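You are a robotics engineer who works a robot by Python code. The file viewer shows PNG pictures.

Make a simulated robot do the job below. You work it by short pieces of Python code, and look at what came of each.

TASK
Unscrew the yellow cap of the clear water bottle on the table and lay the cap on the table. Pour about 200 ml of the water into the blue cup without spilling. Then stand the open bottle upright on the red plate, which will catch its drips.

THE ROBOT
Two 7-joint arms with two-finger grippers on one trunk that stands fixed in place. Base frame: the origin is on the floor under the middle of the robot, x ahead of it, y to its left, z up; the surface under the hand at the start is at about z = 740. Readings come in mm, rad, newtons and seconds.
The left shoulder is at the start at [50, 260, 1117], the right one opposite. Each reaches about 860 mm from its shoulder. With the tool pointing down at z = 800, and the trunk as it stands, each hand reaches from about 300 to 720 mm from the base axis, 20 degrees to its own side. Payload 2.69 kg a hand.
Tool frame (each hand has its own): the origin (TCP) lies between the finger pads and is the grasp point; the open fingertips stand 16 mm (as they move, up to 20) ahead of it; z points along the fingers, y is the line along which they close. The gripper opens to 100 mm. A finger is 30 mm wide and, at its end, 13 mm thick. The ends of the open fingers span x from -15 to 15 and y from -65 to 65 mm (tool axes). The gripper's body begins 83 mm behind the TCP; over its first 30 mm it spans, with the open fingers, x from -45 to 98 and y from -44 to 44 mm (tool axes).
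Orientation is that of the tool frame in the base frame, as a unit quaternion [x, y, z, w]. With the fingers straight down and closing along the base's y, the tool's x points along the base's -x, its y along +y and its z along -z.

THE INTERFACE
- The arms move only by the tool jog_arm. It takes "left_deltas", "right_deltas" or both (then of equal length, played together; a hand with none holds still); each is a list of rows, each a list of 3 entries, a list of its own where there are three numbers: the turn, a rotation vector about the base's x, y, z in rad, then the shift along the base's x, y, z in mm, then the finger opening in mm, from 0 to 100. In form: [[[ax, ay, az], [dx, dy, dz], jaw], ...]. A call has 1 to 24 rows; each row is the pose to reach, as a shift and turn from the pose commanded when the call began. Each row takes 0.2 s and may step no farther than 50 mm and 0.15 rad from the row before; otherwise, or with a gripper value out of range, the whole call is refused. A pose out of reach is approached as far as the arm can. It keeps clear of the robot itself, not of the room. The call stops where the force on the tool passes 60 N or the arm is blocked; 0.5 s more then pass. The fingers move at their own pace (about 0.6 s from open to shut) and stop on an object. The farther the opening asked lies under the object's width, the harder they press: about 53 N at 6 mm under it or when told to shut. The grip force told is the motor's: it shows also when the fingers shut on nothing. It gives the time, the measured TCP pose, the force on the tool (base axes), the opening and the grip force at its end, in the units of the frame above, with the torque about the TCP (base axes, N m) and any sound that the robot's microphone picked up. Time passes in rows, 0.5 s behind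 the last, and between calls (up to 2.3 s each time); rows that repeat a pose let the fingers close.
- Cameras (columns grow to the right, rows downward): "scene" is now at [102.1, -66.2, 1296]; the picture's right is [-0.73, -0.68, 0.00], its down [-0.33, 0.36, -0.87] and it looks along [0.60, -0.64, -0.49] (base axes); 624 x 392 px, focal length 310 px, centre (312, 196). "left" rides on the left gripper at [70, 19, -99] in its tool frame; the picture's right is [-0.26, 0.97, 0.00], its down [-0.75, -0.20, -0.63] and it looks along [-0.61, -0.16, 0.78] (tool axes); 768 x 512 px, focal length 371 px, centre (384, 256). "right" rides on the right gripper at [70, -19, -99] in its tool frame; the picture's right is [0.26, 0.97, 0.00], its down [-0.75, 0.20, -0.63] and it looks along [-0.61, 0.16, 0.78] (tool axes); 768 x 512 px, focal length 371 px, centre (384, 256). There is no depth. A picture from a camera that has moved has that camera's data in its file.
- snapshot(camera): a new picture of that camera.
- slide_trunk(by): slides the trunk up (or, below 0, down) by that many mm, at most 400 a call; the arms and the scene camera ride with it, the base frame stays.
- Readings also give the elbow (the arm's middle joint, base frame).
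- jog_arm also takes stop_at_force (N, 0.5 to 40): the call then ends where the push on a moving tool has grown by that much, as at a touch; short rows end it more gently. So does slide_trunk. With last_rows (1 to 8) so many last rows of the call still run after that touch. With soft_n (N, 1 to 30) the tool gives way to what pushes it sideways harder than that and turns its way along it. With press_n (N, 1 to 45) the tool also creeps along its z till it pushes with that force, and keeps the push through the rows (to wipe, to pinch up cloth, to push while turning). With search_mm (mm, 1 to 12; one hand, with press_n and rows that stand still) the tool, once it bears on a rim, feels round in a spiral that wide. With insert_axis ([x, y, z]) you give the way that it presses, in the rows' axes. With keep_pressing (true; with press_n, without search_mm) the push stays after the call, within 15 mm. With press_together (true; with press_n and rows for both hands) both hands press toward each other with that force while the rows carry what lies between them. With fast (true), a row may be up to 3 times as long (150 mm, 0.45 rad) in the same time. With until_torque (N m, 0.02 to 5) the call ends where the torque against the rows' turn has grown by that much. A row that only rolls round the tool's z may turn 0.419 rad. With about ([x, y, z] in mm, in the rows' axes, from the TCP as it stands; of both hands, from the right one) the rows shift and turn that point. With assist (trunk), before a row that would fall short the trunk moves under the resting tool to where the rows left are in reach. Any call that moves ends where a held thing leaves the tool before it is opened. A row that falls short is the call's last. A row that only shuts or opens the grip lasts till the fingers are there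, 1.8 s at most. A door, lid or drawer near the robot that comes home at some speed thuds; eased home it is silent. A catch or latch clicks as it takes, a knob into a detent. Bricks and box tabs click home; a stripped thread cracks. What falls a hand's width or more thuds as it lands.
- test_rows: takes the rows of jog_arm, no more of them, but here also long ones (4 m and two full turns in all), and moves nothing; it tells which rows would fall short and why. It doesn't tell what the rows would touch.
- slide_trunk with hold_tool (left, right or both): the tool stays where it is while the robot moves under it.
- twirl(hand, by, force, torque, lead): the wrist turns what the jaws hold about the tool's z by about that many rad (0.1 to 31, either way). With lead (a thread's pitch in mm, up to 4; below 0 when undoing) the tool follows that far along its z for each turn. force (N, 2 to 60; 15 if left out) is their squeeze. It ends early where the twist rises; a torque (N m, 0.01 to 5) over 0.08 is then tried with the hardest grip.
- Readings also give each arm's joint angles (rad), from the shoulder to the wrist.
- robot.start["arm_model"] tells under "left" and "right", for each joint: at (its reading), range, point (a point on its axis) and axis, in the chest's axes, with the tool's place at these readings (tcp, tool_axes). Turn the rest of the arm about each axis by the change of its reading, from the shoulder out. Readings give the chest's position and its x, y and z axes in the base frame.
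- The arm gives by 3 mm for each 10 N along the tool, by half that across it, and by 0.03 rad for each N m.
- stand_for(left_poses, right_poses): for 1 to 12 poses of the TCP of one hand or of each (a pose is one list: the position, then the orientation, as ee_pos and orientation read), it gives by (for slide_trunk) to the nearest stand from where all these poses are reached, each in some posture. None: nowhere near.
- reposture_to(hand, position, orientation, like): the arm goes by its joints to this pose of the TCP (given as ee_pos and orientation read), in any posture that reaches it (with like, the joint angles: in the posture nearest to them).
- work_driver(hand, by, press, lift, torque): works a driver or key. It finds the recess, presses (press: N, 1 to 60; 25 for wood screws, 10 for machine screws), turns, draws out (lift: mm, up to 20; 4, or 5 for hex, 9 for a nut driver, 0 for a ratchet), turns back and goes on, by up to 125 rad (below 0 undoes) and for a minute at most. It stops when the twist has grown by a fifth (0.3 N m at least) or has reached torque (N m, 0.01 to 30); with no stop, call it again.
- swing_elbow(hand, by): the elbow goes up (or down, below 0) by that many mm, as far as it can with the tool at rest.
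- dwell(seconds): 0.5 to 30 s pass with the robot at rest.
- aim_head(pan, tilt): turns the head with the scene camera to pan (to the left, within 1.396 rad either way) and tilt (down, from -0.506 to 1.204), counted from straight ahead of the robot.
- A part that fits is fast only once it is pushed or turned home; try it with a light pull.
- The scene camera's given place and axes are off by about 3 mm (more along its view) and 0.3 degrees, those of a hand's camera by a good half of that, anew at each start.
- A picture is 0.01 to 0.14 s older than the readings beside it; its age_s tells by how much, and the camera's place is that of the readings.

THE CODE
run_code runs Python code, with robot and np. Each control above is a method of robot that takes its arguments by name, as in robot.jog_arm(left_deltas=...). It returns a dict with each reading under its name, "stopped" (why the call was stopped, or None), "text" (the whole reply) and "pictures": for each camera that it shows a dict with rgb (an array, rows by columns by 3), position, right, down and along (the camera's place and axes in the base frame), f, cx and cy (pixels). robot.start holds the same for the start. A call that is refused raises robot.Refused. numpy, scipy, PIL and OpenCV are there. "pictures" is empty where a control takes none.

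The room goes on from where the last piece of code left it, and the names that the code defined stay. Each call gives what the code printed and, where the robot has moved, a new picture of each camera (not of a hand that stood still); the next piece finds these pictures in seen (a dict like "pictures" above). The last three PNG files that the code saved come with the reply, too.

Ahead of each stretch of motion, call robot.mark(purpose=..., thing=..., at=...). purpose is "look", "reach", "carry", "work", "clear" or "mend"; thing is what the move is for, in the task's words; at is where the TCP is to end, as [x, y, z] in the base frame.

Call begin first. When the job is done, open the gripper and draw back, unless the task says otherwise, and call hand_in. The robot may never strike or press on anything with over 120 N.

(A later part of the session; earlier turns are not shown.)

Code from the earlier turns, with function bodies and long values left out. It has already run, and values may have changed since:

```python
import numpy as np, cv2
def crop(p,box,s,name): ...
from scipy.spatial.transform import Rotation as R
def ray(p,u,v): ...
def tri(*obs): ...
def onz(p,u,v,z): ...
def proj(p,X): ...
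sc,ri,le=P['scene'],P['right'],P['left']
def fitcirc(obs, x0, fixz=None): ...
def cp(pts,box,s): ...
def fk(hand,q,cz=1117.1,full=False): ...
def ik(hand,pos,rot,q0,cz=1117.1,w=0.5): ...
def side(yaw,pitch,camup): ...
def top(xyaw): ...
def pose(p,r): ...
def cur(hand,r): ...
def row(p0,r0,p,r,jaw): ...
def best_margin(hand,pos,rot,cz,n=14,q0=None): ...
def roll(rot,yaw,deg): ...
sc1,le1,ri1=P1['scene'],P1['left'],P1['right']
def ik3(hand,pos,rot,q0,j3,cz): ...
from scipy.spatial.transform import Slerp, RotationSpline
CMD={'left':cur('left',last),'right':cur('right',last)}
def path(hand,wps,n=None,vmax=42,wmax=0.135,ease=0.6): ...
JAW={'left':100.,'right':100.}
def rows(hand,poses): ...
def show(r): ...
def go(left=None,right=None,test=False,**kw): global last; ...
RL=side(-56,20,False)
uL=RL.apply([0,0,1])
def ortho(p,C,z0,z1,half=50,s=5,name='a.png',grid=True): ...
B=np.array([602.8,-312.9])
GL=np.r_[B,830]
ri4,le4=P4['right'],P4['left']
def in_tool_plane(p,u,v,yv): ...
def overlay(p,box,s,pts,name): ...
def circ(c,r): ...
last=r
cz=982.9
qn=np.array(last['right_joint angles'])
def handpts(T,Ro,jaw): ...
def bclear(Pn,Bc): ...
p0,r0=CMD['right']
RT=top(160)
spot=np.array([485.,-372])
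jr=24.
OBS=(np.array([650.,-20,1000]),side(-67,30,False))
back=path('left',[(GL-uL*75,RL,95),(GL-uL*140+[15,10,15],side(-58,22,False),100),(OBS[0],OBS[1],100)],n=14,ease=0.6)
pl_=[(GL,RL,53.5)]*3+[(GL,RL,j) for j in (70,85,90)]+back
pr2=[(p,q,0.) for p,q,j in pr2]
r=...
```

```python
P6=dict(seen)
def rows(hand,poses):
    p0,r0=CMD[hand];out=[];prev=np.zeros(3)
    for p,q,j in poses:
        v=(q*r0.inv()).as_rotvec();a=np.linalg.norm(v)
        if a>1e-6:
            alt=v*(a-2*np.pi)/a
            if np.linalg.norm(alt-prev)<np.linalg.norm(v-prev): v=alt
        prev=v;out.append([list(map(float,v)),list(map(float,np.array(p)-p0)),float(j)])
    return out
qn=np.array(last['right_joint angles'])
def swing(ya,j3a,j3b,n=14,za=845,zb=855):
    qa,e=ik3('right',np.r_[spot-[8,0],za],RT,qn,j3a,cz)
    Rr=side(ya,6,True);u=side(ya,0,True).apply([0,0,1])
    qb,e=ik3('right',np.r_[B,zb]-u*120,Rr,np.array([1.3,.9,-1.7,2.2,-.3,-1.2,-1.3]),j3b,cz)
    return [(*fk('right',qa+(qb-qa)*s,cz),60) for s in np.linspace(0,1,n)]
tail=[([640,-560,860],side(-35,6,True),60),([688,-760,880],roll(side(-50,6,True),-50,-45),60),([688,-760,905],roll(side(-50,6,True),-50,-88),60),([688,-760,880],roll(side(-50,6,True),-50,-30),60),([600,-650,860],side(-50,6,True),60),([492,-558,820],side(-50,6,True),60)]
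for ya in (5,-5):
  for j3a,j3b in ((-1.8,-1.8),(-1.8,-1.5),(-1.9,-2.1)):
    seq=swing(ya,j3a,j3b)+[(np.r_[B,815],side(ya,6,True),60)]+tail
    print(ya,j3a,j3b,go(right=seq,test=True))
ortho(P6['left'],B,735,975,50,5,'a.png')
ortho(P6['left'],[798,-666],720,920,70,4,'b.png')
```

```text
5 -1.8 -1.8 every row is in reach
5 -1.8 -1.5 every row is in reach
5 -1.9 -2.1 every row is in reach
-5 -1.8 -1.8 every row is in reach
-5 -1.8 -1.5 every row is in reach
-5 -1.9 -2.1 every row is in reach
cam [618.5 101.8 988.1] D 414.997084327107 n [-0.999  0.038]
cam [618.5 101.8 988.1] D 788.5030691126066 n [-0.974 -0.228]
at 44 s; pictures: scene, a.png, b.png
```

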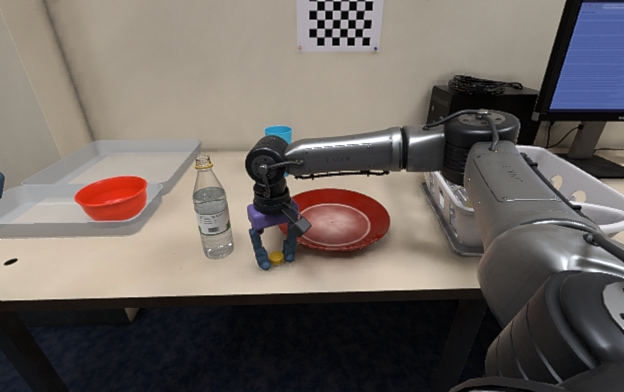

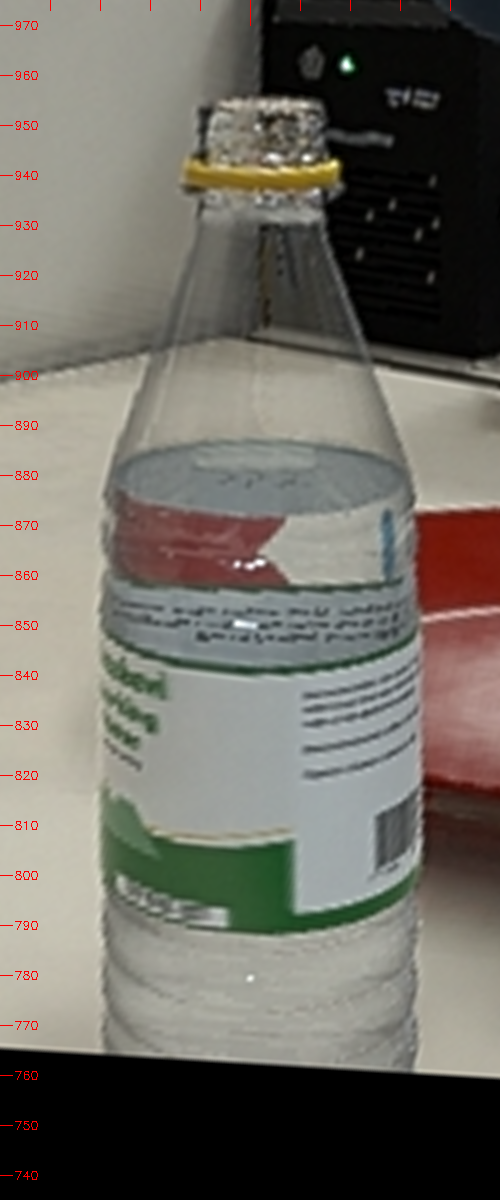

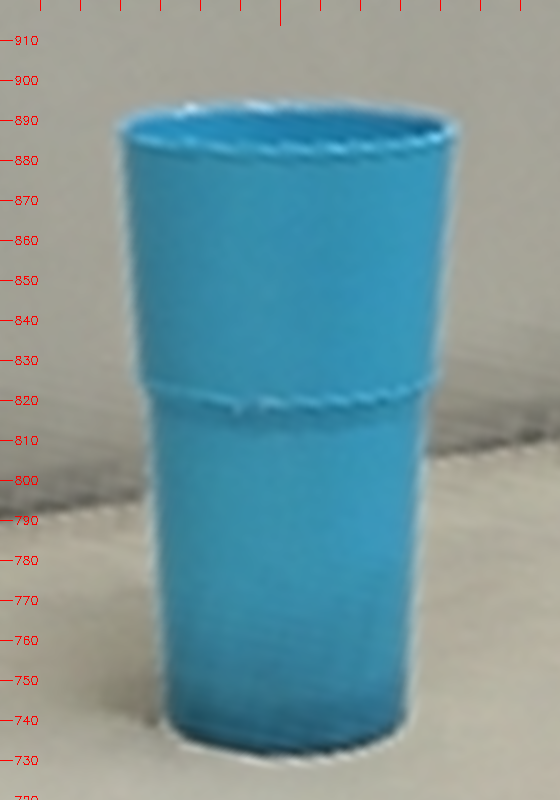

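```python
B=np.array([600.8,-312.5])
p0,r0=CMD['right'];JAW['right']=50.
ya=-5
sw=swing(ya,-1.8,-1.8,n=41,za=850,zb=850)
dense=[(p0+[0,0,z],r0) for z in np.linspace(0,50,11)]
# blend the lift into the swing
pp=np.array([s[0] for s in sw]);pp[:6]+=np.outer(np.linspace(1,0,6),[0,0,0])
dense+= [(p0+[0,0,50]+(sw[0][0]-p0-[0,0,50])*t,r0) for t in (.33,.66)]+[(s[0],s[1]) for s in sw]
from scipy.ndimage import gaussian_filter1d
def resample(dense,vmax=40,wmax=0.14,ease=0.3,smooth=1.5,n=None):
    Pp=np.array([d[0] for d in dense]);Rr=R.concatenate([d[1] for d in dense])
    if smooth:
        k=8;ext=np.vstack([2*Pp[0]-Pp[k:0:-1],Pp,2*Pp[-1]-Pp[-2:-k-2:-1]]);Pp=gaussian_filter1d(ext,smooth,axis=0)[k:-k]
    d=np.maximum(np.maximum(np.linalg.norm(np.diff(Pp,axis=0),axis=1)/vmax,(Rr[1:]*Rr[:-1].inv()).magnitude()/wmax),1e-4)
    t=np.r_[0,np.cumsum(d)];m=n or int(np.ceil(t[-1]*(1+ease/2)));t/=t[-1]
    s=np.arange(1,m+1)/m;s=np.clip((1-ease)*s+ease*(3*s*s-2*s**3),0,1)
    Rs=Slerp(t,Rr)(s)
    return [(np.array([np.interp(x,t,Pp[:,i]) for i in range(3)]),Rs[k]) for k,x in enumerate(s)]
rs_=resample(dense,ease=0.1);print(len(rs_))
jw=np.interp(np.arange(len(rs_)),[0,len(rs_)-5,len(rs_)-1],[48,55,92])
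seqA=[(p,q,j) for (p,q),j in zip(rs_,jw)]
for p,q,j in seqA:
    H=handpts(p,q,j);print(p.round(),q.apply([0,0,1]).round(2),round(j),'clear',round(bclear(H,B)),'low',round(H[:,2].min()))
```

```text
26
[ 485. -371.  793.] [ 0.  0. -1.] 48 clear 36 low 773
[ 481. -369.  828.] [ 0.  0. -1.] 48 clear 50 low 808
[ 481. -351.  839.] [ 0.03  0.07 -1.  ] 49 clear 53 low 818
[ 484. -325.  834.] [ 0.07  0.19 -0.98] 49 clear 50 low 808
[ 486. -296.  829.] [ 0.11  0.31 -0.95] 49 clear 50 low 798
[ 488. -269.  826.] [ 0.15  0.42 -0.9 ] 50 clear 54 low 792
[ 489. -244.  827.] [ 0.18  0.52 -0.84] 50 clear 60 low 789
[ 489. -222.  830.] [ 0.22  0.61 -0.76] 50 clear 67 low 789
[ 490. -202.  836.] [ 0.26  0.68 -0.68] 51 clear 73 low 792
[ 491. -185.  843.] [ 0.3   0.74 -0.6 ] 51 clear 78 low 798
[ 493. -172.  851.] [ 0.35  0.79 -0.51] 51 clear 82 low 805
[ 494. -162.  860.] [ 0.4   0.82 -0.42] 52 clear 84 low 813
[ 497. -156.  869.] [ 0.45  0.83 -0.33] 52 clear 86 low 823
[ 500. -153.  877.] [ 0.51  0.82 -0.25] 52 clear 87 low 832
[ 503. -153.  884.] [ 0.57  0.8  -0.18] 53 clear 87 low 838
[ 507. -157.  890.] [ 0.63  0.77 -0.12] 53 clear 87 low 837
[ 510. -164.  894.] [ 0.7   0.72 -0.06] 53 clear 88 low 837
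[ 512. -173.  896.] [ 0.76  0.65 -0.02] 54 clear 89 low 836
[ 514. -185.  897.] [0.81 0.58 0.01] 54 clear 89 low 835
[ 515. -198.  895.] [0.87 0.5  0.02] 54 clear 73 low 833
[ 514. -213.  891.] [0.91 0.41 0.02] 55 clear 57 low 831
[ 512. -230.  885.] [0.95 0.32 0.01] 55 clear 44 low 829
[ 507. -247.  878.] [ 0.98  0.22 -0.  ] 64 clear 37 low 826
[ 500. -265.  869.] [ 0.99  0.12 -0.03] 74 clear 45 low 823
[ 492. -284.  860.] [ 1.    0.01 -0.07] 83 clear 56 low 818
[ 481. -302.  850.] [ 0.99 -0.09 -0.1 ] 92 clear 77 low 814
at 44 s; pictures: none, as the robot has not moved
```

```python
robot.mark(purpose="clear",thing="yellow cap",at=seqA[1][0].tolist())
r=go(right=[(p0,r0,44),(p0,r0,48),(p0+[0,0,10],r0,48),(p0+[0,0,38],r0,48),(seqA[1][0],seqA[1][1],48)])
t=go(right=seqA[2:],test=True);print(t)
if t=='every row is in reach' and not r['stopped']:
    robot.mark(purpose="reach",thing="water bottle",at=[600.8,-312.5,820])
    r=go(right=seqA[2:])
```

```text
t 46.0 stopped None
left [651.4, -17.9, 999.6] [0.474, 0.723, -0.279, 0.419] F [0.0, 0.5, -0.1] M [0.01, -0.03, 0.04] w 98.1 g 0.0 q [2.302, 0.117, -2.58, 1.225, -2.506, -0.628, -1.422] el [306.1, 287.3, 1192.9]
right [481.8, -370.5, 829.3] [0.174, 0.985, 0.0, 0.002] F [0.2, 0.3, 1.3] M [-0.01, -0.02, 0.04] w 47.5 g 0.1 q [1.841, 1.098, -1.765, 1.745, -1.445, 1.595, -2.154] el [213.0, -546.8, 1023.3]
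{"right joints allow a turn about the tool's z of": [5.061, -0.698], 'trunk travel left (down, up)': [-40.0, 282.0], 'chest position': [-0.1, -0.3, 982.8]}
every row is in reach
t 51.3 stopped None
left [651.5, -17.7, 999.6] [0.474, 0.723, -0.279, 0.419] F [0.2, 0.3, 0.2] M [-0.03, -0.02, 0.01] w 98.1 g 0.0 q [2.293, 0.12, -2.574, 1.232, -2.506, -0.618, -1.433] el [309.8, 287.4, 1192.6]
right [481.9, -304.3, 849.4] [0.743, -0.03, 0.668, 0.028] F [-0.7, -0.4, 0.2] M [-0.01, -0.01, 0.02] w 91.9 g 0.1 q [1.414, 1.279, -1.906, 2.45, -0.375, -1.302, -1.325] el [162.8, -571.2, 965.2]
{"right joints allow a turn about the tool's z of": [4.538, -1.92], 'trunk travel left (down, up)': [-40.0, 282.0], 'chest position': [0.6, -0.6, 988.1]}
at 51 s; pictures: scene, right
```

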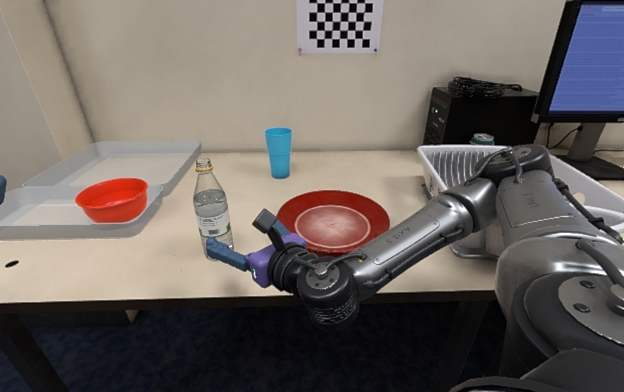

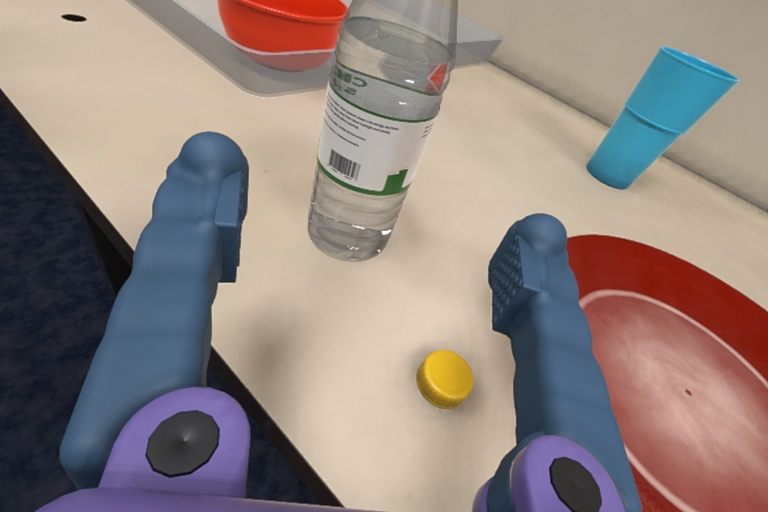

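```python
P7=dict(seen);ri7=robot.snapshot(camera='right')['pictures']['right']
ortho(ri7,B,690,930,50,5,'a.png')
ortho(ri7,[796,-666.5],715,915,70,5,'b.png')
```

```text
cam [ 392.2 -277.7  929. ] D 211.48285982556598 n [-0.165 -0.986]
cam [ 392.2 -277.7  929. ] D 560.5531910532666 n [-0.694 -0.72 ]
at 51 s; pictures: a.png, b.png
```

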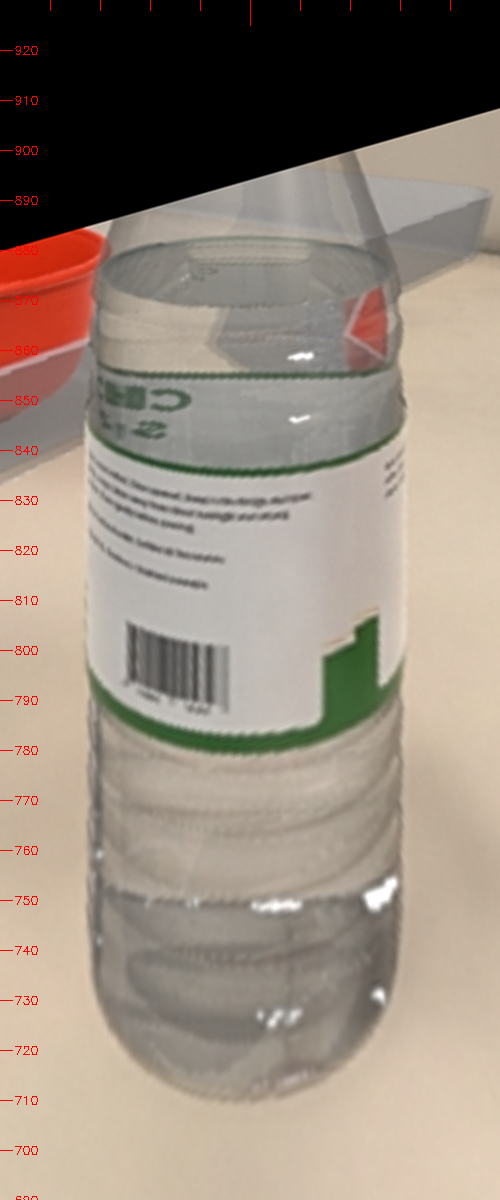

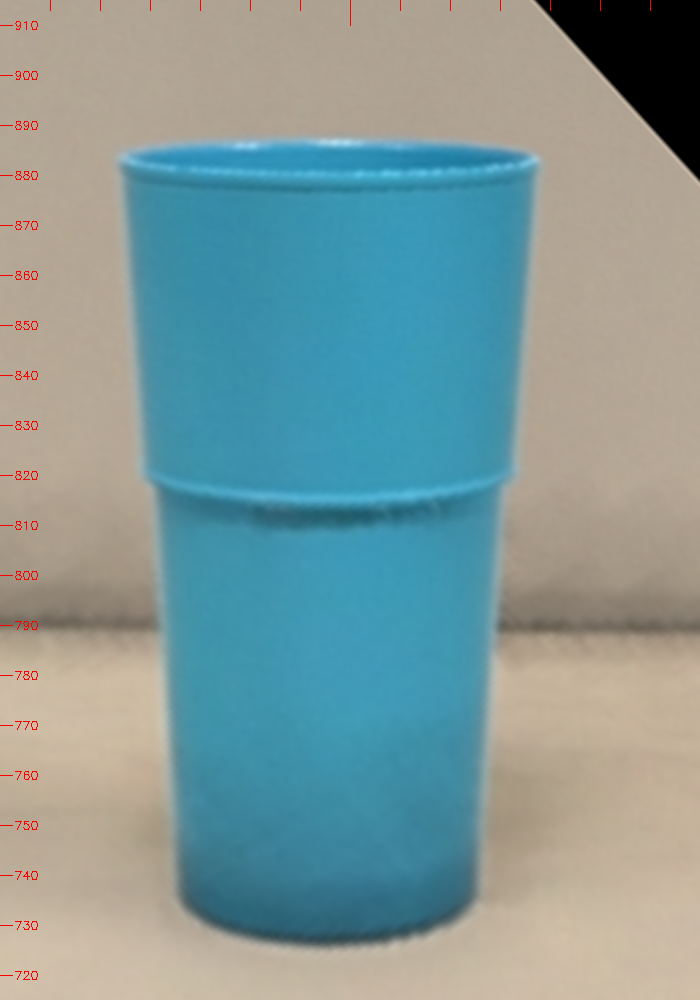

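```python
prof_z=np.array([741,744,750,800,802,851,853,873,880,890,900,910,920,928,932,954.])
prof_r=np.array([22,27.5,30.6,30.6,31.2,31.2,30.6,30.6,29.2,25.8,22.2,18.8,15.3,12.3,11,10.8])
zz=np.arange(741.25,954,.5);rr_=np.interp(zz,prof_z,prof_r)
def vol_below(theta,h):
    # volume under a level h mm above the lip's low point, tilt theta (deg)
    t=np.radians(theta);lev=954*np.cos(t)-10.8*np.sin(t)+h
    x=np.clip((lev-zz*np.cos(t))/max(np.sin(t),1e-6)/rr_,-1,1)
    return float(np.sum(rr_**2*(np.pi/2+np.arcsin(x)+x*np.sqrt(1-x*x)))*.5/1000)
V0=float(np.sum(np.pi*rr_[zz<878]**2)*.5/1000);print('V0',V0,'cap',np.sum(np.pi*rr_**2)*.5/1000)
for t in range(60,94,2): print(t,round(vol_below(t,0)),round(vol_below(t,2)),round(vol_below(t,5)))
r=robot.dwell(seconds=1.5);print(r['text'])
F_empty=np.array(r['right_ft_force'])
B=np.array([600.8,-312.0]);RS=side(-5,6,True);GR=np.r_[B,820]
JAW['right']=92.
seq=path('right',[(GR-RS.apply([0,0,55])+[0,0,2],RS,90),(GR,RS,80)],n=7,ease=0.8)+[(GR,RS,j) for j in (68,60,56,56,56)]
robot.mark(purpose="reach",thing="water bottle",at=GR.tolist())
r=go(right=seq)
```

```text
V0 403.7160237250713 cap 488.1864717656944
60 479 482 484
62 477 480 484
64 473 478 483
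66 468 474 480
68 462 468 477
70 454 461 471
72 443 452 464
74 429 439 454
76 410 423 441
78 385 401 422
80 351 369 396
82 309 330 360
84 265 286 318
86 219 240 273
88 173 194 227
90 129 149 180
92 88 106 136
time_s: 52.8
left_ee_pos: [651.3, -17.8, 999.7]
left_orientation: [0.474, 0.723, -0.279, 0.419]
left_ft_force: [-0.3, -0.5, 0.5]
left_mean force: [0.22, 0.18, 0.33]
left_moment: [-0.03, -0.04, 0.02]
left_gripper_width: 98.1
left_grip_force: 0.0
left_joint angles: [2.293, 0.12, -2.574, 1.232, -2.506, -0.618, -1.433]
left_elbow: [309.8, 287.4, 1192.6]
right_ee_pos: [482.0, -304.2, 849.8]
right_orientation: [0.743, -0.03, 0.668, 0.029]
right_ft_force: [-1.0, -0.2, -0.1]
right_mean force: [-0.11, 0.02, -0.14]
right_moment: [-0.01, -0.04, 0.03]
right_gripper_width: 91.9
right_grip_force: 0.0
right_joint angles: [1.415, 1.278, -1.906, 2.45, -0.375, -1.302, -1.326]
right_elbow: [162.8, -571.2, 965.2]
trunk travel left (down, up): [-46.0, 277.0]
chest position: [0.5, -0.7, 988.1]
chest axes: [[1.0, 0.0, 0.0], [0.0, 1.0, 0.0], [0.0, 0.0, 1.0]]
head pan, tilt: [-0.817, 0.51]
t 56.6 stopped None
left [651.3, -17.7, 999.8] [0.474, 0.723, -0.279, 0.419] F [-0.8, -0.4, 0.6] M [-0.01, 0.01, -0.02] w 98.1 g 0.1 q [2.299, 0.119, -2.578, 1.227, -2.508, -0.623, -1.426] el [307.6, 286.5, 1191.4]
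right [602.8, -313.4, 820.4] [0.742, -0.031, 0.669, 0.029] F [-0.5, 0.0, 0.8] M [-0.03, -0.05, 0.0] w 59.0 g 23.4 q [1.44, 1.066, -1.878, 2.025, -0.319, -1.093, -1.234] el [226.2, -542.9, 956.4]
{"right joints allow a turn about the tool's z of": [6.283, -2.094], 'trunk travel left (down, up)': [-46.0, 277.0], 'chest position': [0.2, -0.5, 983.3]}
at 57 s; pictures: scene, right
```

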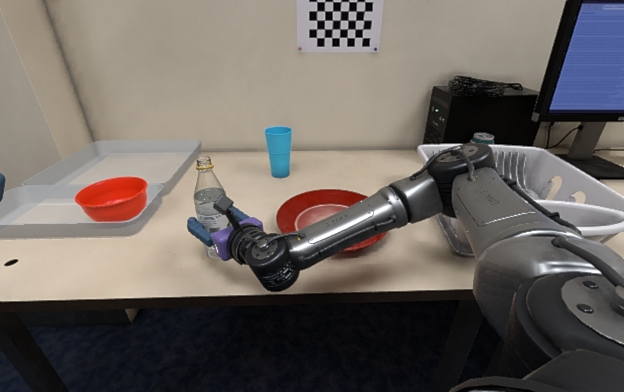

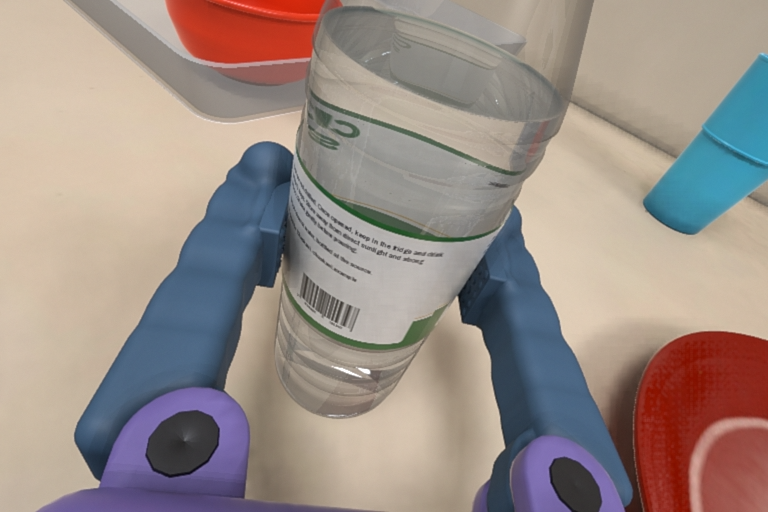

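```python
P8=dict(seen);ri8=P8['right'];p8,q8=cur('right',last)
K=np.array([795.,-662]);YW=-50
def pourpose(theta,lowz,off=8,K_=None,yaw=YW):
    K_=K if K_ is None else K_
    t=np.radians(theta);v=np.array([-np.sin(np.radians(yaw)),np.cos(np.radians(yaw)),0]);u=side(yaw,0,True).apply([0,0,1]);zh=np.array([0,0,1.])
    low=np.r_[K_,lowz]-off*v;ax=np.sin(t)*v+np.cos(t)*zh
    c=low+10.8*(-np.cos(t)*v+np.sin(t)*zh)
    return c-134*ax+2*u,roll(side(yaw,6,True),yaw,-theta)
for czz in (983,1040,1060):
    for j3 in (-1.6,-2.0):
        p,q=pourpose(89,908);qq,e=ik3('right',p,q,np.array([1.4,.7,j3,.6,0,-.9,-2.9]),j3,czz);print(czz,p.round(),qq,round(e,1),fk('right',qq,czz,True)[2][3].round())
        qq,e=ik3('right',np.array([492,-558,828.]),side(-50,6,True),np.array([1.4,1.3,j3,2,-.3,-1.3,-1.3]),j3,czz);print('   plate',qq,round(e,1),fk('right',qq,czz,True)[2][3].round())
crop(sc,(400,170,600,330),5,'a.png');crop(sc1,(400,130,600,290),5,'b.png');crop(ri4,(300,370,520,512),5,'c.png')
```

```text
983 [ 687. -755.  916.] [ 1.457  0.924 -1.6    0.755 -0.082 -0.815 -2.944] 0.0 [ 263. -511.  958.]
   plate [ 1.192  1.407 -1.6    2.068 -0.155 -1.543 -1.251] 0.0 [ 118. -582.  955.]
983 [ 687. -755.  916.] [ 1.623  0.9   -2.     0.755  0.084 -0.815 -2.797] 0.0 [ 269. -507.  986.]
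   plate [ 1.557  1.393 -2.     2.068 -0.119 -1.551 -1.186] 0.0 [ 126. -582.  974.]
1040 [ 687. -755.  916.] [ 1.35   0.87  -1.6    0.663 -0.165 -0.791 -2.795] 0.0 [ 272. -499.  990.]
   plate [ 1.047  1.337 -1.6    1.976 -0.244 -1.545 -1.132] 0.0 [ 133. -576.  992.]
1040 [ 687. -755.  916.] [ 1.496  0.848 -2.     0.663  0.025 -0.798 -2.654] 0.0 [ 281. -495. 1014.]
   plate [ 1.397  1.318 -2.     1.976 -0.19  -1.564 -1.046] 0.0 [ 147. -575. 1014.]
1060 [ 687. -755.  916.] [ 1.314  0.841 -1.6    0.611 -0.195 -0.777 -2.74 ] 0.0 [ 277. -493. 1000.]
   plate [ 1.001  1.309 -1.6    1.937 -0.271 -1.544 -1.094] 0.0 [ 138. -574. 1003.]
1060 [ 687. -755.  916.] [ 1.448  0.82  -2.     0.612  0.008 -0.786 -2.605] 0.0 [ 286. -489. 1022.]
   plate [ 1.345  1.287 -2.     1.937 -0.209 -1.568 -0.999] 0.0 [ 155. -572. 1027.]
at 57 s; pictures: a.png, b.png, c.png
```

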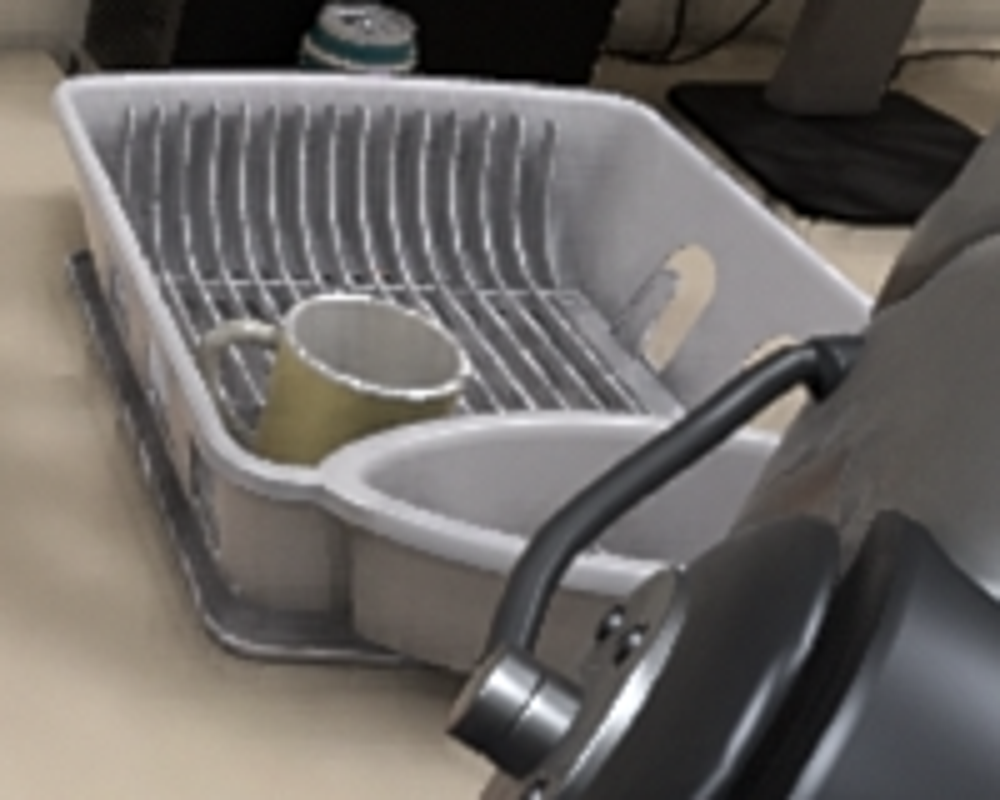

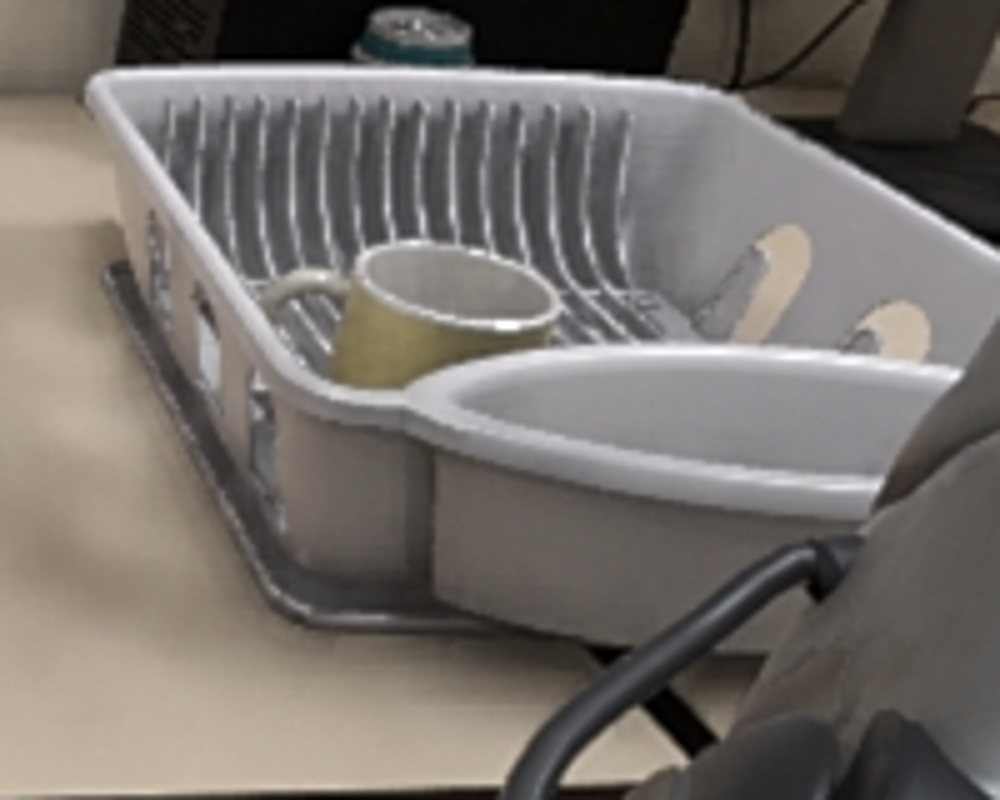

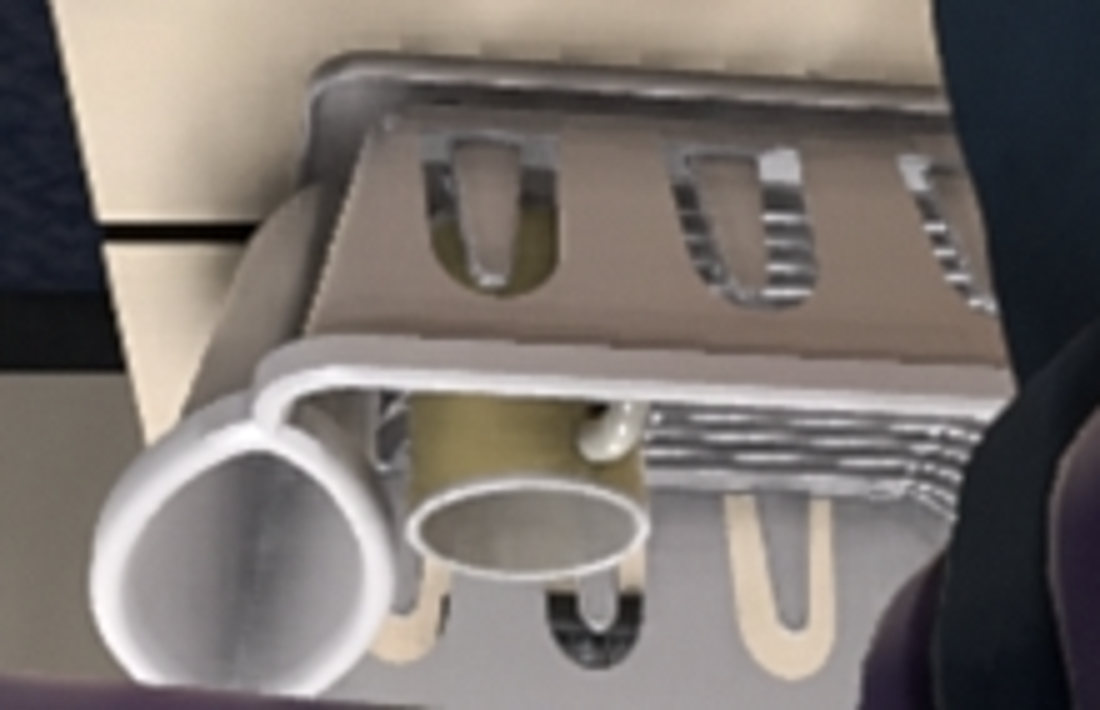

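```python
print('rack top',tri((sc,467,265),(sc1,484,208.4),(ri4,352.4,456.4)))
robot.mark(purpose="carry",thing="water bottle",at=pourpose(60,945)[0].tolist())
r=robot.slide_trunk(by=65);last=r;show(r)
CMD['right']=(GR+[0,0,65],RS);CMD['left']=(OBS[0]+[0,0,65],OBS[1])
Ppre=pourpose(76,912)[0];print(Ppre)
carry=path('right',[([622,-520,888],side(-24,6,True),56),([655,-690,890],roll(side(-43,6,True),-43,-10),56),(Ppre,roll(side(YW,6,True),YW,-35),56),(Ppre,roll(side(YW,6,True),YW,-62),56)],n=24,ease=0.7)
for p,q,j in carry:
    H=handpts(p,q,59);ax=q.apply(RS.inv().apply([0,0,1.]));bp=p+np.outer(prof_z-820,ax)
    dh=np.hypot(np.maximum(np.linalg.norm(H[:,:2]-K,axis=1)-42,0),np.maximum(H[:,2]-886,0)).min()
    db=(np.hypot(np.maximum(np.linalg.norm(bp[:,:2]-K,axis=1)-42,0),np.maximum(bp[:,2]-886,0))-prof_r-1).min()
    print(p.round(),'tilt',round(np.degrees(np.arccos(ax[2]))),'hand-cup',round(dh),'bottle-cup',round(db))
print(go(right=carry,test=True))
print(go(right=carry[3::4]+[(*pourpose(t,z),56) for t,z in ((76,912),(85,909),(92,908))],test=True))
```

```text
rack top (array([ 203.8, -642.7,  859.8]), [np.float64(1.2), np.float64(0.7), np.float64(0.9)])
t 58.0 stopped None
left [651.1, -17.8, 1063.0] [0.474, 0.723, -0.279, 0.417] F [-0.4, 0.0, -0.4] M [0.02, 0.02, -0.01] w 98.1 g 0.1 q [2.285, 0.131, -2.557, 1.232, -2.536, -0.609, -1.419] el [307.1, 293.5, 1256.6]
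right [601.7, -313.4, 883.9] [0.743, -0.033, 0.668, 0.03] F [0.3, -0.2, -4.2] M [0.01, 0.03, 0.02] w 59.0 g 23.5 q [1.419, 1.065, -1.866, 2.019, -0.328, -1.091, -1.232] el [223.7, -537.8, 1019.8]
{'trunk travel left (down, up)': [-111.0, 212.0], 'chest position': [1.3, -0.6, 1054.7]}
[ 688.555 -753.929  890.062]
[ 601. -323.  885.] tilt 0 hand-cup 301 bottle-cup 316
[ 602. -338.  885.] tilt 0 hand-cup 288 bottle-cup 303
[ 604. -357.  886.] tilt 0 hand-cup 272 bottle-cup 286
[ 606. -380.  886.] tilt 0 hand-cup 253 bottle-cup 265
[ 608. -406.  886.] tilt 0 hand-cup 232 bottle-cup 242
[ 611. -435.  887.] tilt 0 hand-cup 210 bottle-cup 218
[ 615. -466.  887.] tilt 0 hand-cup 188 bottle-cup 192
[ 619. -500.  888.] tilt 0 hand-cup 167 bottle-cup 165
[ 624. -535.  888.] tilt 1 hand-cup 147 bottle-cup 139
[ 630. -574.  889.] tilt 3 hand-cup 126 bottle-cup 113
[ 637. -615.  889.] tilt 5 hand-cup 96 bottle-cup 91
[ 645. -653.  890.] tilt 7 hand-cup 71 bottle-cup 78
[ 653. -684.  890.] tilt 9 hand-cup 56 bottle-cup 72
[ 662. -707.  890.] tilt 15 hand-cup 49 bottle-cup 65
[ 673. -729.  890.] tilt 21 hand-cup 47 bottle-cup 60
[ 683. -746.  890.] tilt 28 hand-cup 52 bottle-cup 57
[ 688. -754.  890.] tilt 34 hand-cup 53 bottle-cup 53
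[ 689. -754.  890.] tilt 39 hand-cup 54 bottle-cup 48
[ 689. -754.  890.] tilt 45 hand-cup 56 bottle-cup 43
[ 689. -754.  890.] tilt 49 hand-cup 53 bottle-cup 38
[ 689. -754.  890.] tilt 54 hand-cup 46 bottle-cup 34
[ 689. -754.  890.] tilt 57 hand-cup 42 bottle-cup 30
[ 689. -754.  890.] tilt 60 hand-cup 38 bottle-cup 28
[ 689. -754.  890.] tilt 62 hand-cup 36 bottle-cup 25
every row is in reach
every row is in reach
at 58 s; pictures: scene, right, left
```

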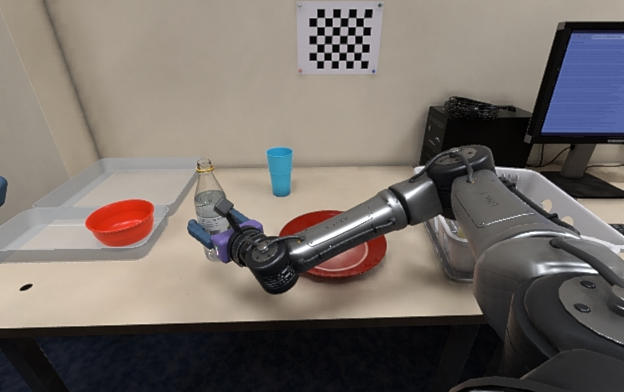

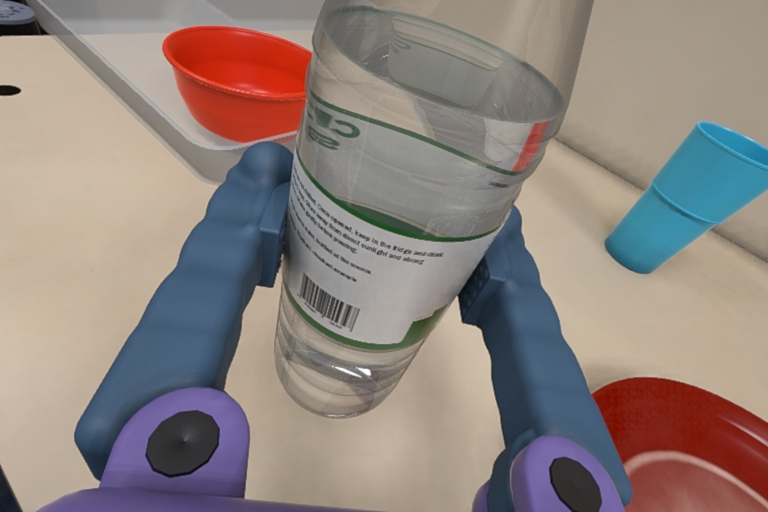

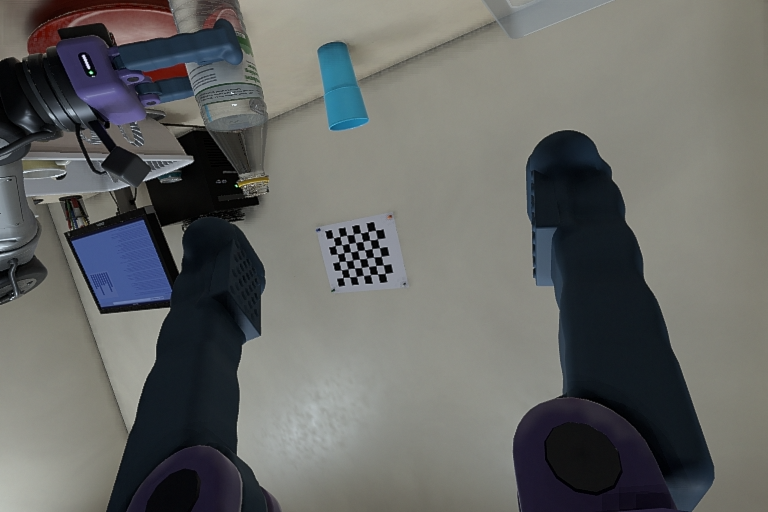

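```python
P9=dict(seen)
r=go(right=carry)
r=robot.dwell(seconds=6);last=r;W0=np.array(r['right_mean force']);print(W0,r['left_mean force'],r['right_moment'])
def views(tag=''):
    global V
    V={c:robot.snapshot(camera=c)['pictures'][c] for c in('left','scene','right')}
    ortho(V['left'],K,800,1000,170,3,'a.png');ortho(V['scene'],K,800,1000,170,3,'b.png')
views()
```

```text
t 63.1 stopped None
left [650.7, -17.9, 1064.8] [0.474, 0.723, -0.279, 0.417] F [-0.2, 0.0, -0.3] M [0.01, -0.01, 0.0] w 98.1 g 0.1 q [2.29, 0.129, -2.56, 1.23, -2.532, -0.613, -1.417] el [305.9, 291.5, 1256.3]
right [688.8, -755.6, 890.0] [0.724, 0.043, 0.36, 0.588] F [0.1, 0.2, -4.1] M [0.05, -0.01, -0.01] w 59.0 g 22.9 q [1.459, 0.796, -2.107, 0.578, 0.108, -0.731, -2.11] el [290.8, -482.7, 1016.2]
{"right joints allow a turn about the tool's z of": [5.585, -1.047], 'trunk travel left (down, up)': [-111.0, 212.0], 'chest position': [-1.0, -0.2, 1053.1]}
[-0.05  0.01 -4.16] [-0.01, 0.03, 0.02] [0.05, -0.01, 0.01]
cam [ 619.7  100.9 1053.4] D 782.7812593566609 n [-0.975 -0.224]
cam [ 102.5  -66.7 1230.9] D 913.202244850504 n [-0.652 -0.758]
at 69 s; pictures: scene, right, a.png, b.png
```

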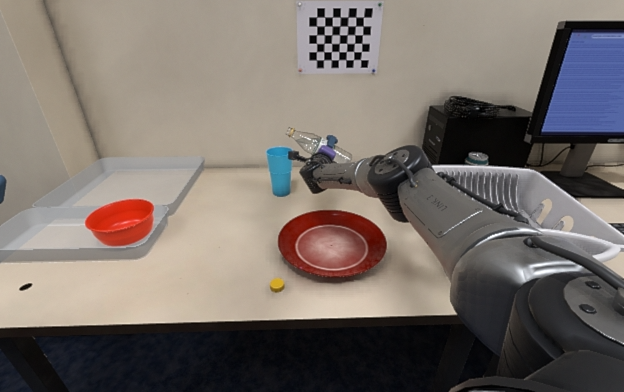

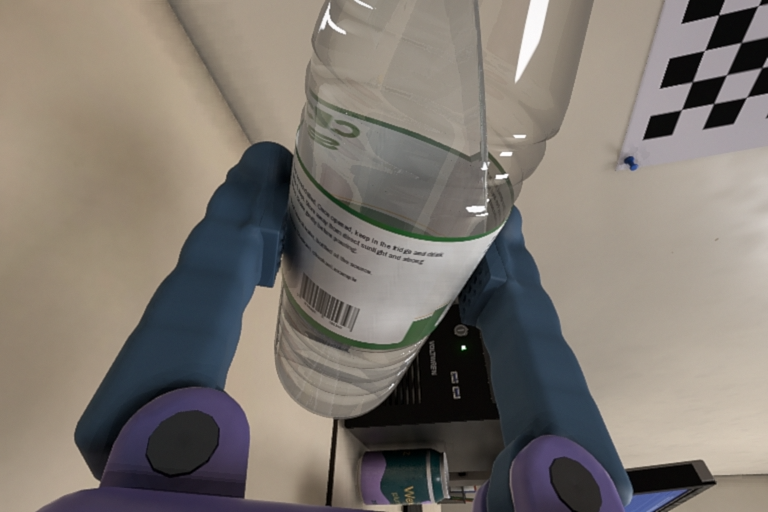

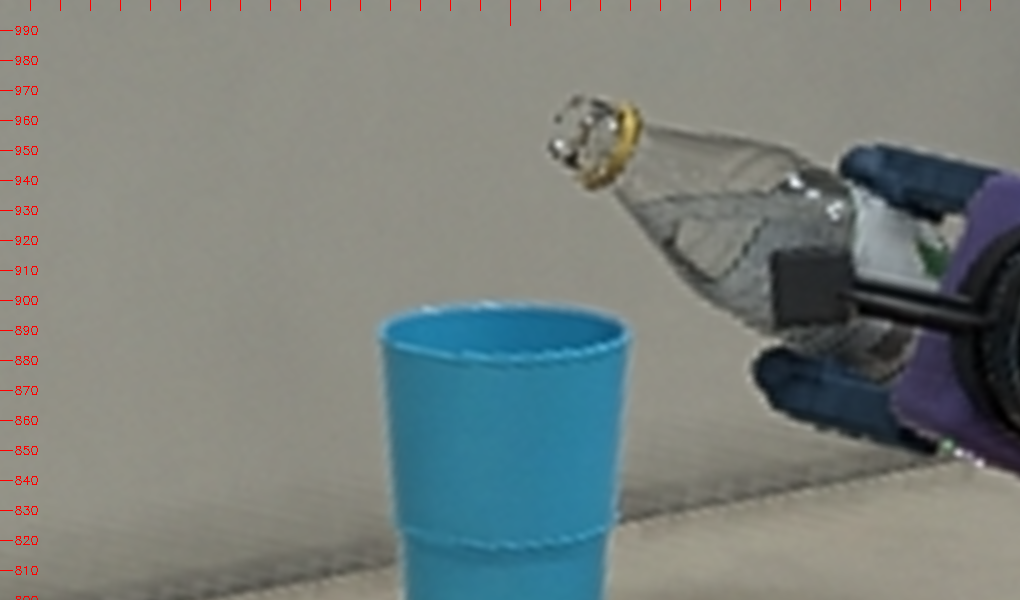

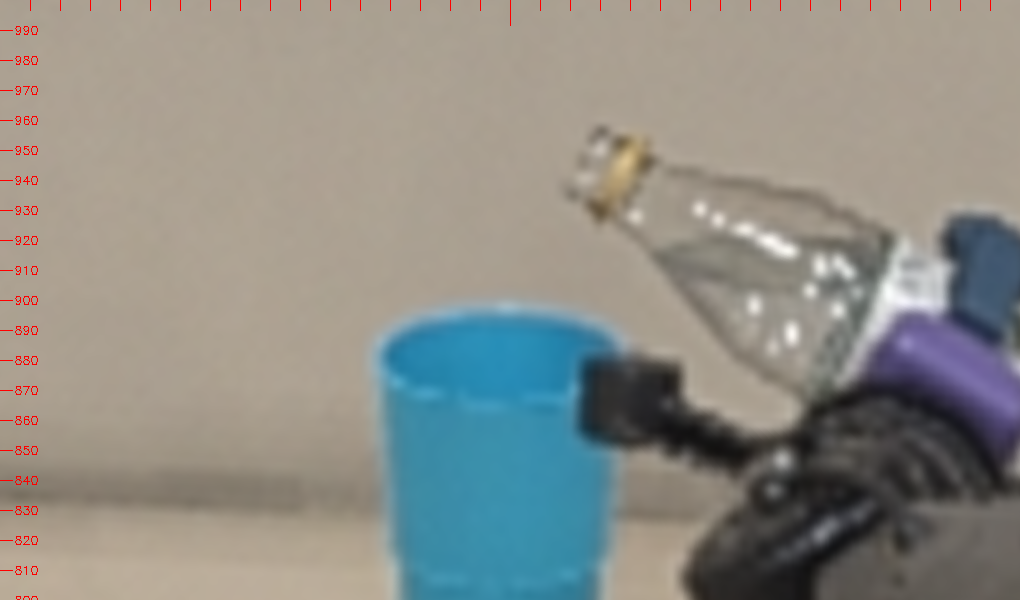

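```python
K=np.array([796.,-657.5]);axT=q8.inv().apply([0,0,1.])
def tilt(r): return np.degrees(np.arccos(cur('right',r)[1].apply(axT)[2]))
print('tilt now',tilt(last))
def pp_(t):
    if t>=76: return (*pourpose(t,np.interp(t,[76,87],[912,907])),56)
    return (pourpose(76,912)[0],pourpose(t,912)[1],56)
ths=[64.5,68,71.5,74.3,76.3,77.8,79,80.1,81.1,82,82.8,83.5,84.1,84.6,85]
seq=[pp_(t) for t in ths]
for i,w in enumerate((.3,.65,.9)): seq[i]=(CMD['right'][0]*(1-w)+seq[i][0]*w,seq[i][1],56)
robot.mark(purpose="work",thing="water bottle, pouring into the blue cup",at=seq[-1][0].tolist())
r=go(right=seq);print('tilt',tilt(r));A=r['pictures']
r=robot.dwell(seconds=3);last=r;W1=np.array(r['right_mean force']);print(W1,'poured ml',(W1[2]-W0[2])/9.81*1000,'tilt',tilt(r))
ortho(robot.snapshot(camera='left')['pictures']['left'],K,800,1000,170,3,'a.png')
ortho(A['scene'],K,800,1000,170,3,'b.png')
```

```text
tilt now 61.64615470478692
t 72.5 stopped None
left [650.7, -17.8, 1064.8] [0.474, 0.723, -0.279, 0.418] F [0.4, 0.0, 0.4] M [-0.02, -0.01, 0.02] w 98.1 g 0.0 q [2.288, 0.129, -2.56, 1.23, -2.532, -0.613, -1.419] el [307.5, 293.1, 1255.0]
right [688.8, -752.5, 906.4] [0.688, 0.18, 0.236, 0.662] F [-1.0, -0.5, -3.9] M [-0.03, -0.01, 0.0] w 59.0 g 23.2 q [1.487, 0.808, -2.117, 0.62, 0.08, -0.782, -2.505] el [287.2, -486.7, 1023.8]
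{"right joints allow a turn about the tool's z of": [5.934, -0.524], 'trunk travel left (down, up)': [-111.0, 212.0], 'chest position': [0.2, -0.7, 1053.0]}
tilt 84.90817442664341
[ 0.06  0.04 -3.22] poured ml 95.82059123343525 tilt 84.90817442664341
cam [ 619.6  101.1 1053.4] D 778.8394699808171 n [-0.974 -0.226]
Traceback (most recent call last):
  File "code36", line 15, in <module>
    ortho(A['scene'],K,800,1000,170,3,'b.png')
          ~^^^^^^^^^
KeyError: 'scene'
at 76 s; pictures: scene, right, a.png
```

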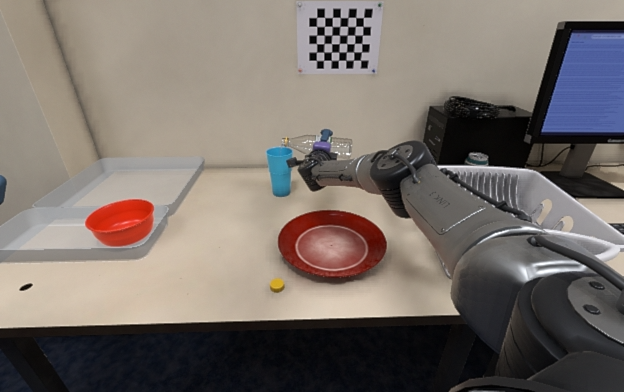

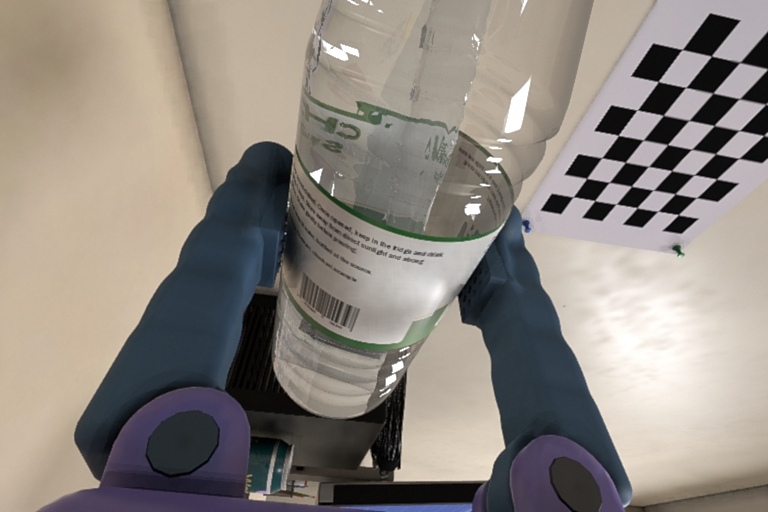

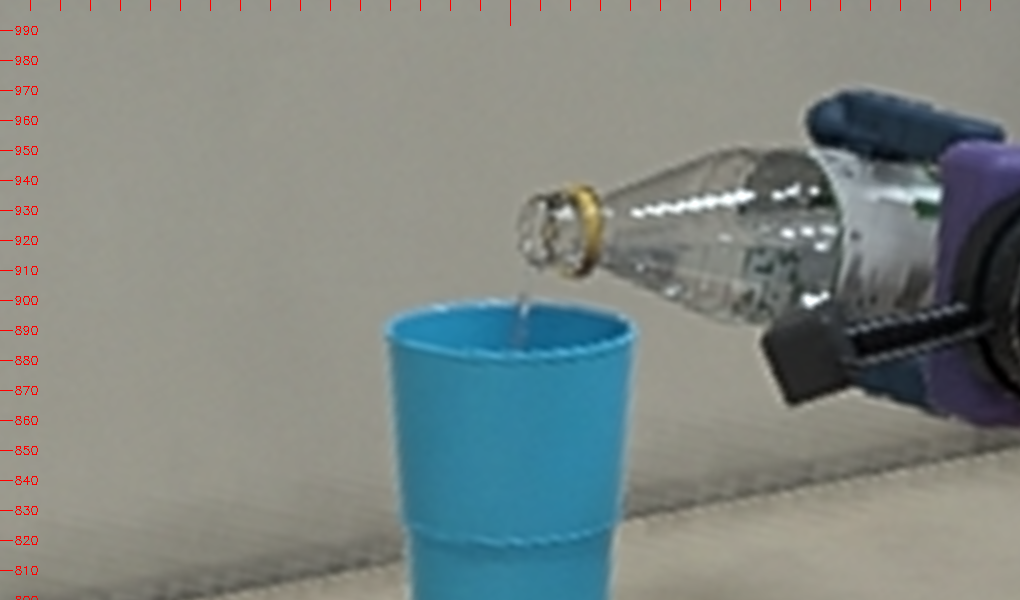

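```python
ri10=seen['right'];r10=last
def waterline(p,r,pts):
    pt,qt=cur('right',r);ax=qt.apply(axT);c0=pt+qt.apply(q8.inv().apply(np.r_[B,p8[2]]-p8)*[1,0,1])
    th_=np.degrees(np.arccos(ax[2]));low=c0[2]+(954-p8[2])*ax[2]-10.8*np.sin(np.radians(th_));out=[]
    for u,v in pts:
        o,d=ray(p,u,v);ts=np.arange(30,250,.05);X=o+ts[:,None]*d;a=(X-c0)@ax
        rad=np.linalg.norm(X-c0-a[:,None]*ax,axis=1);ins=rad<np.interp(a+p8[2],prof_z,prof_r)
        i=np.argmax(ins);h=X[i,2]-low;out.append((round(a[i]+p8[2]),round(h,1),round(vol_below(th_,h))))
    return round(th_,2),[tuple(map(float,o)) for o in out]
crop(ri10,(280,0,600,260),4,'a.png');crop(P9['right'],(280,0,600,260),3,'b.png')
print(waterline(ri10,r10,[(428,215),(447,165),(465,110),(478,55),(490,5)]))
```

```text
(np.float64(84.91), [(858.0, 3.2, 279.0), (869.0, 3.7, 284.0), (878.0, 3.9, 286.0), (886.0, 3.7, 284.0), (892.0, 3.7, 284.0)])
at 76 s; pictures: a.png, b.png
```

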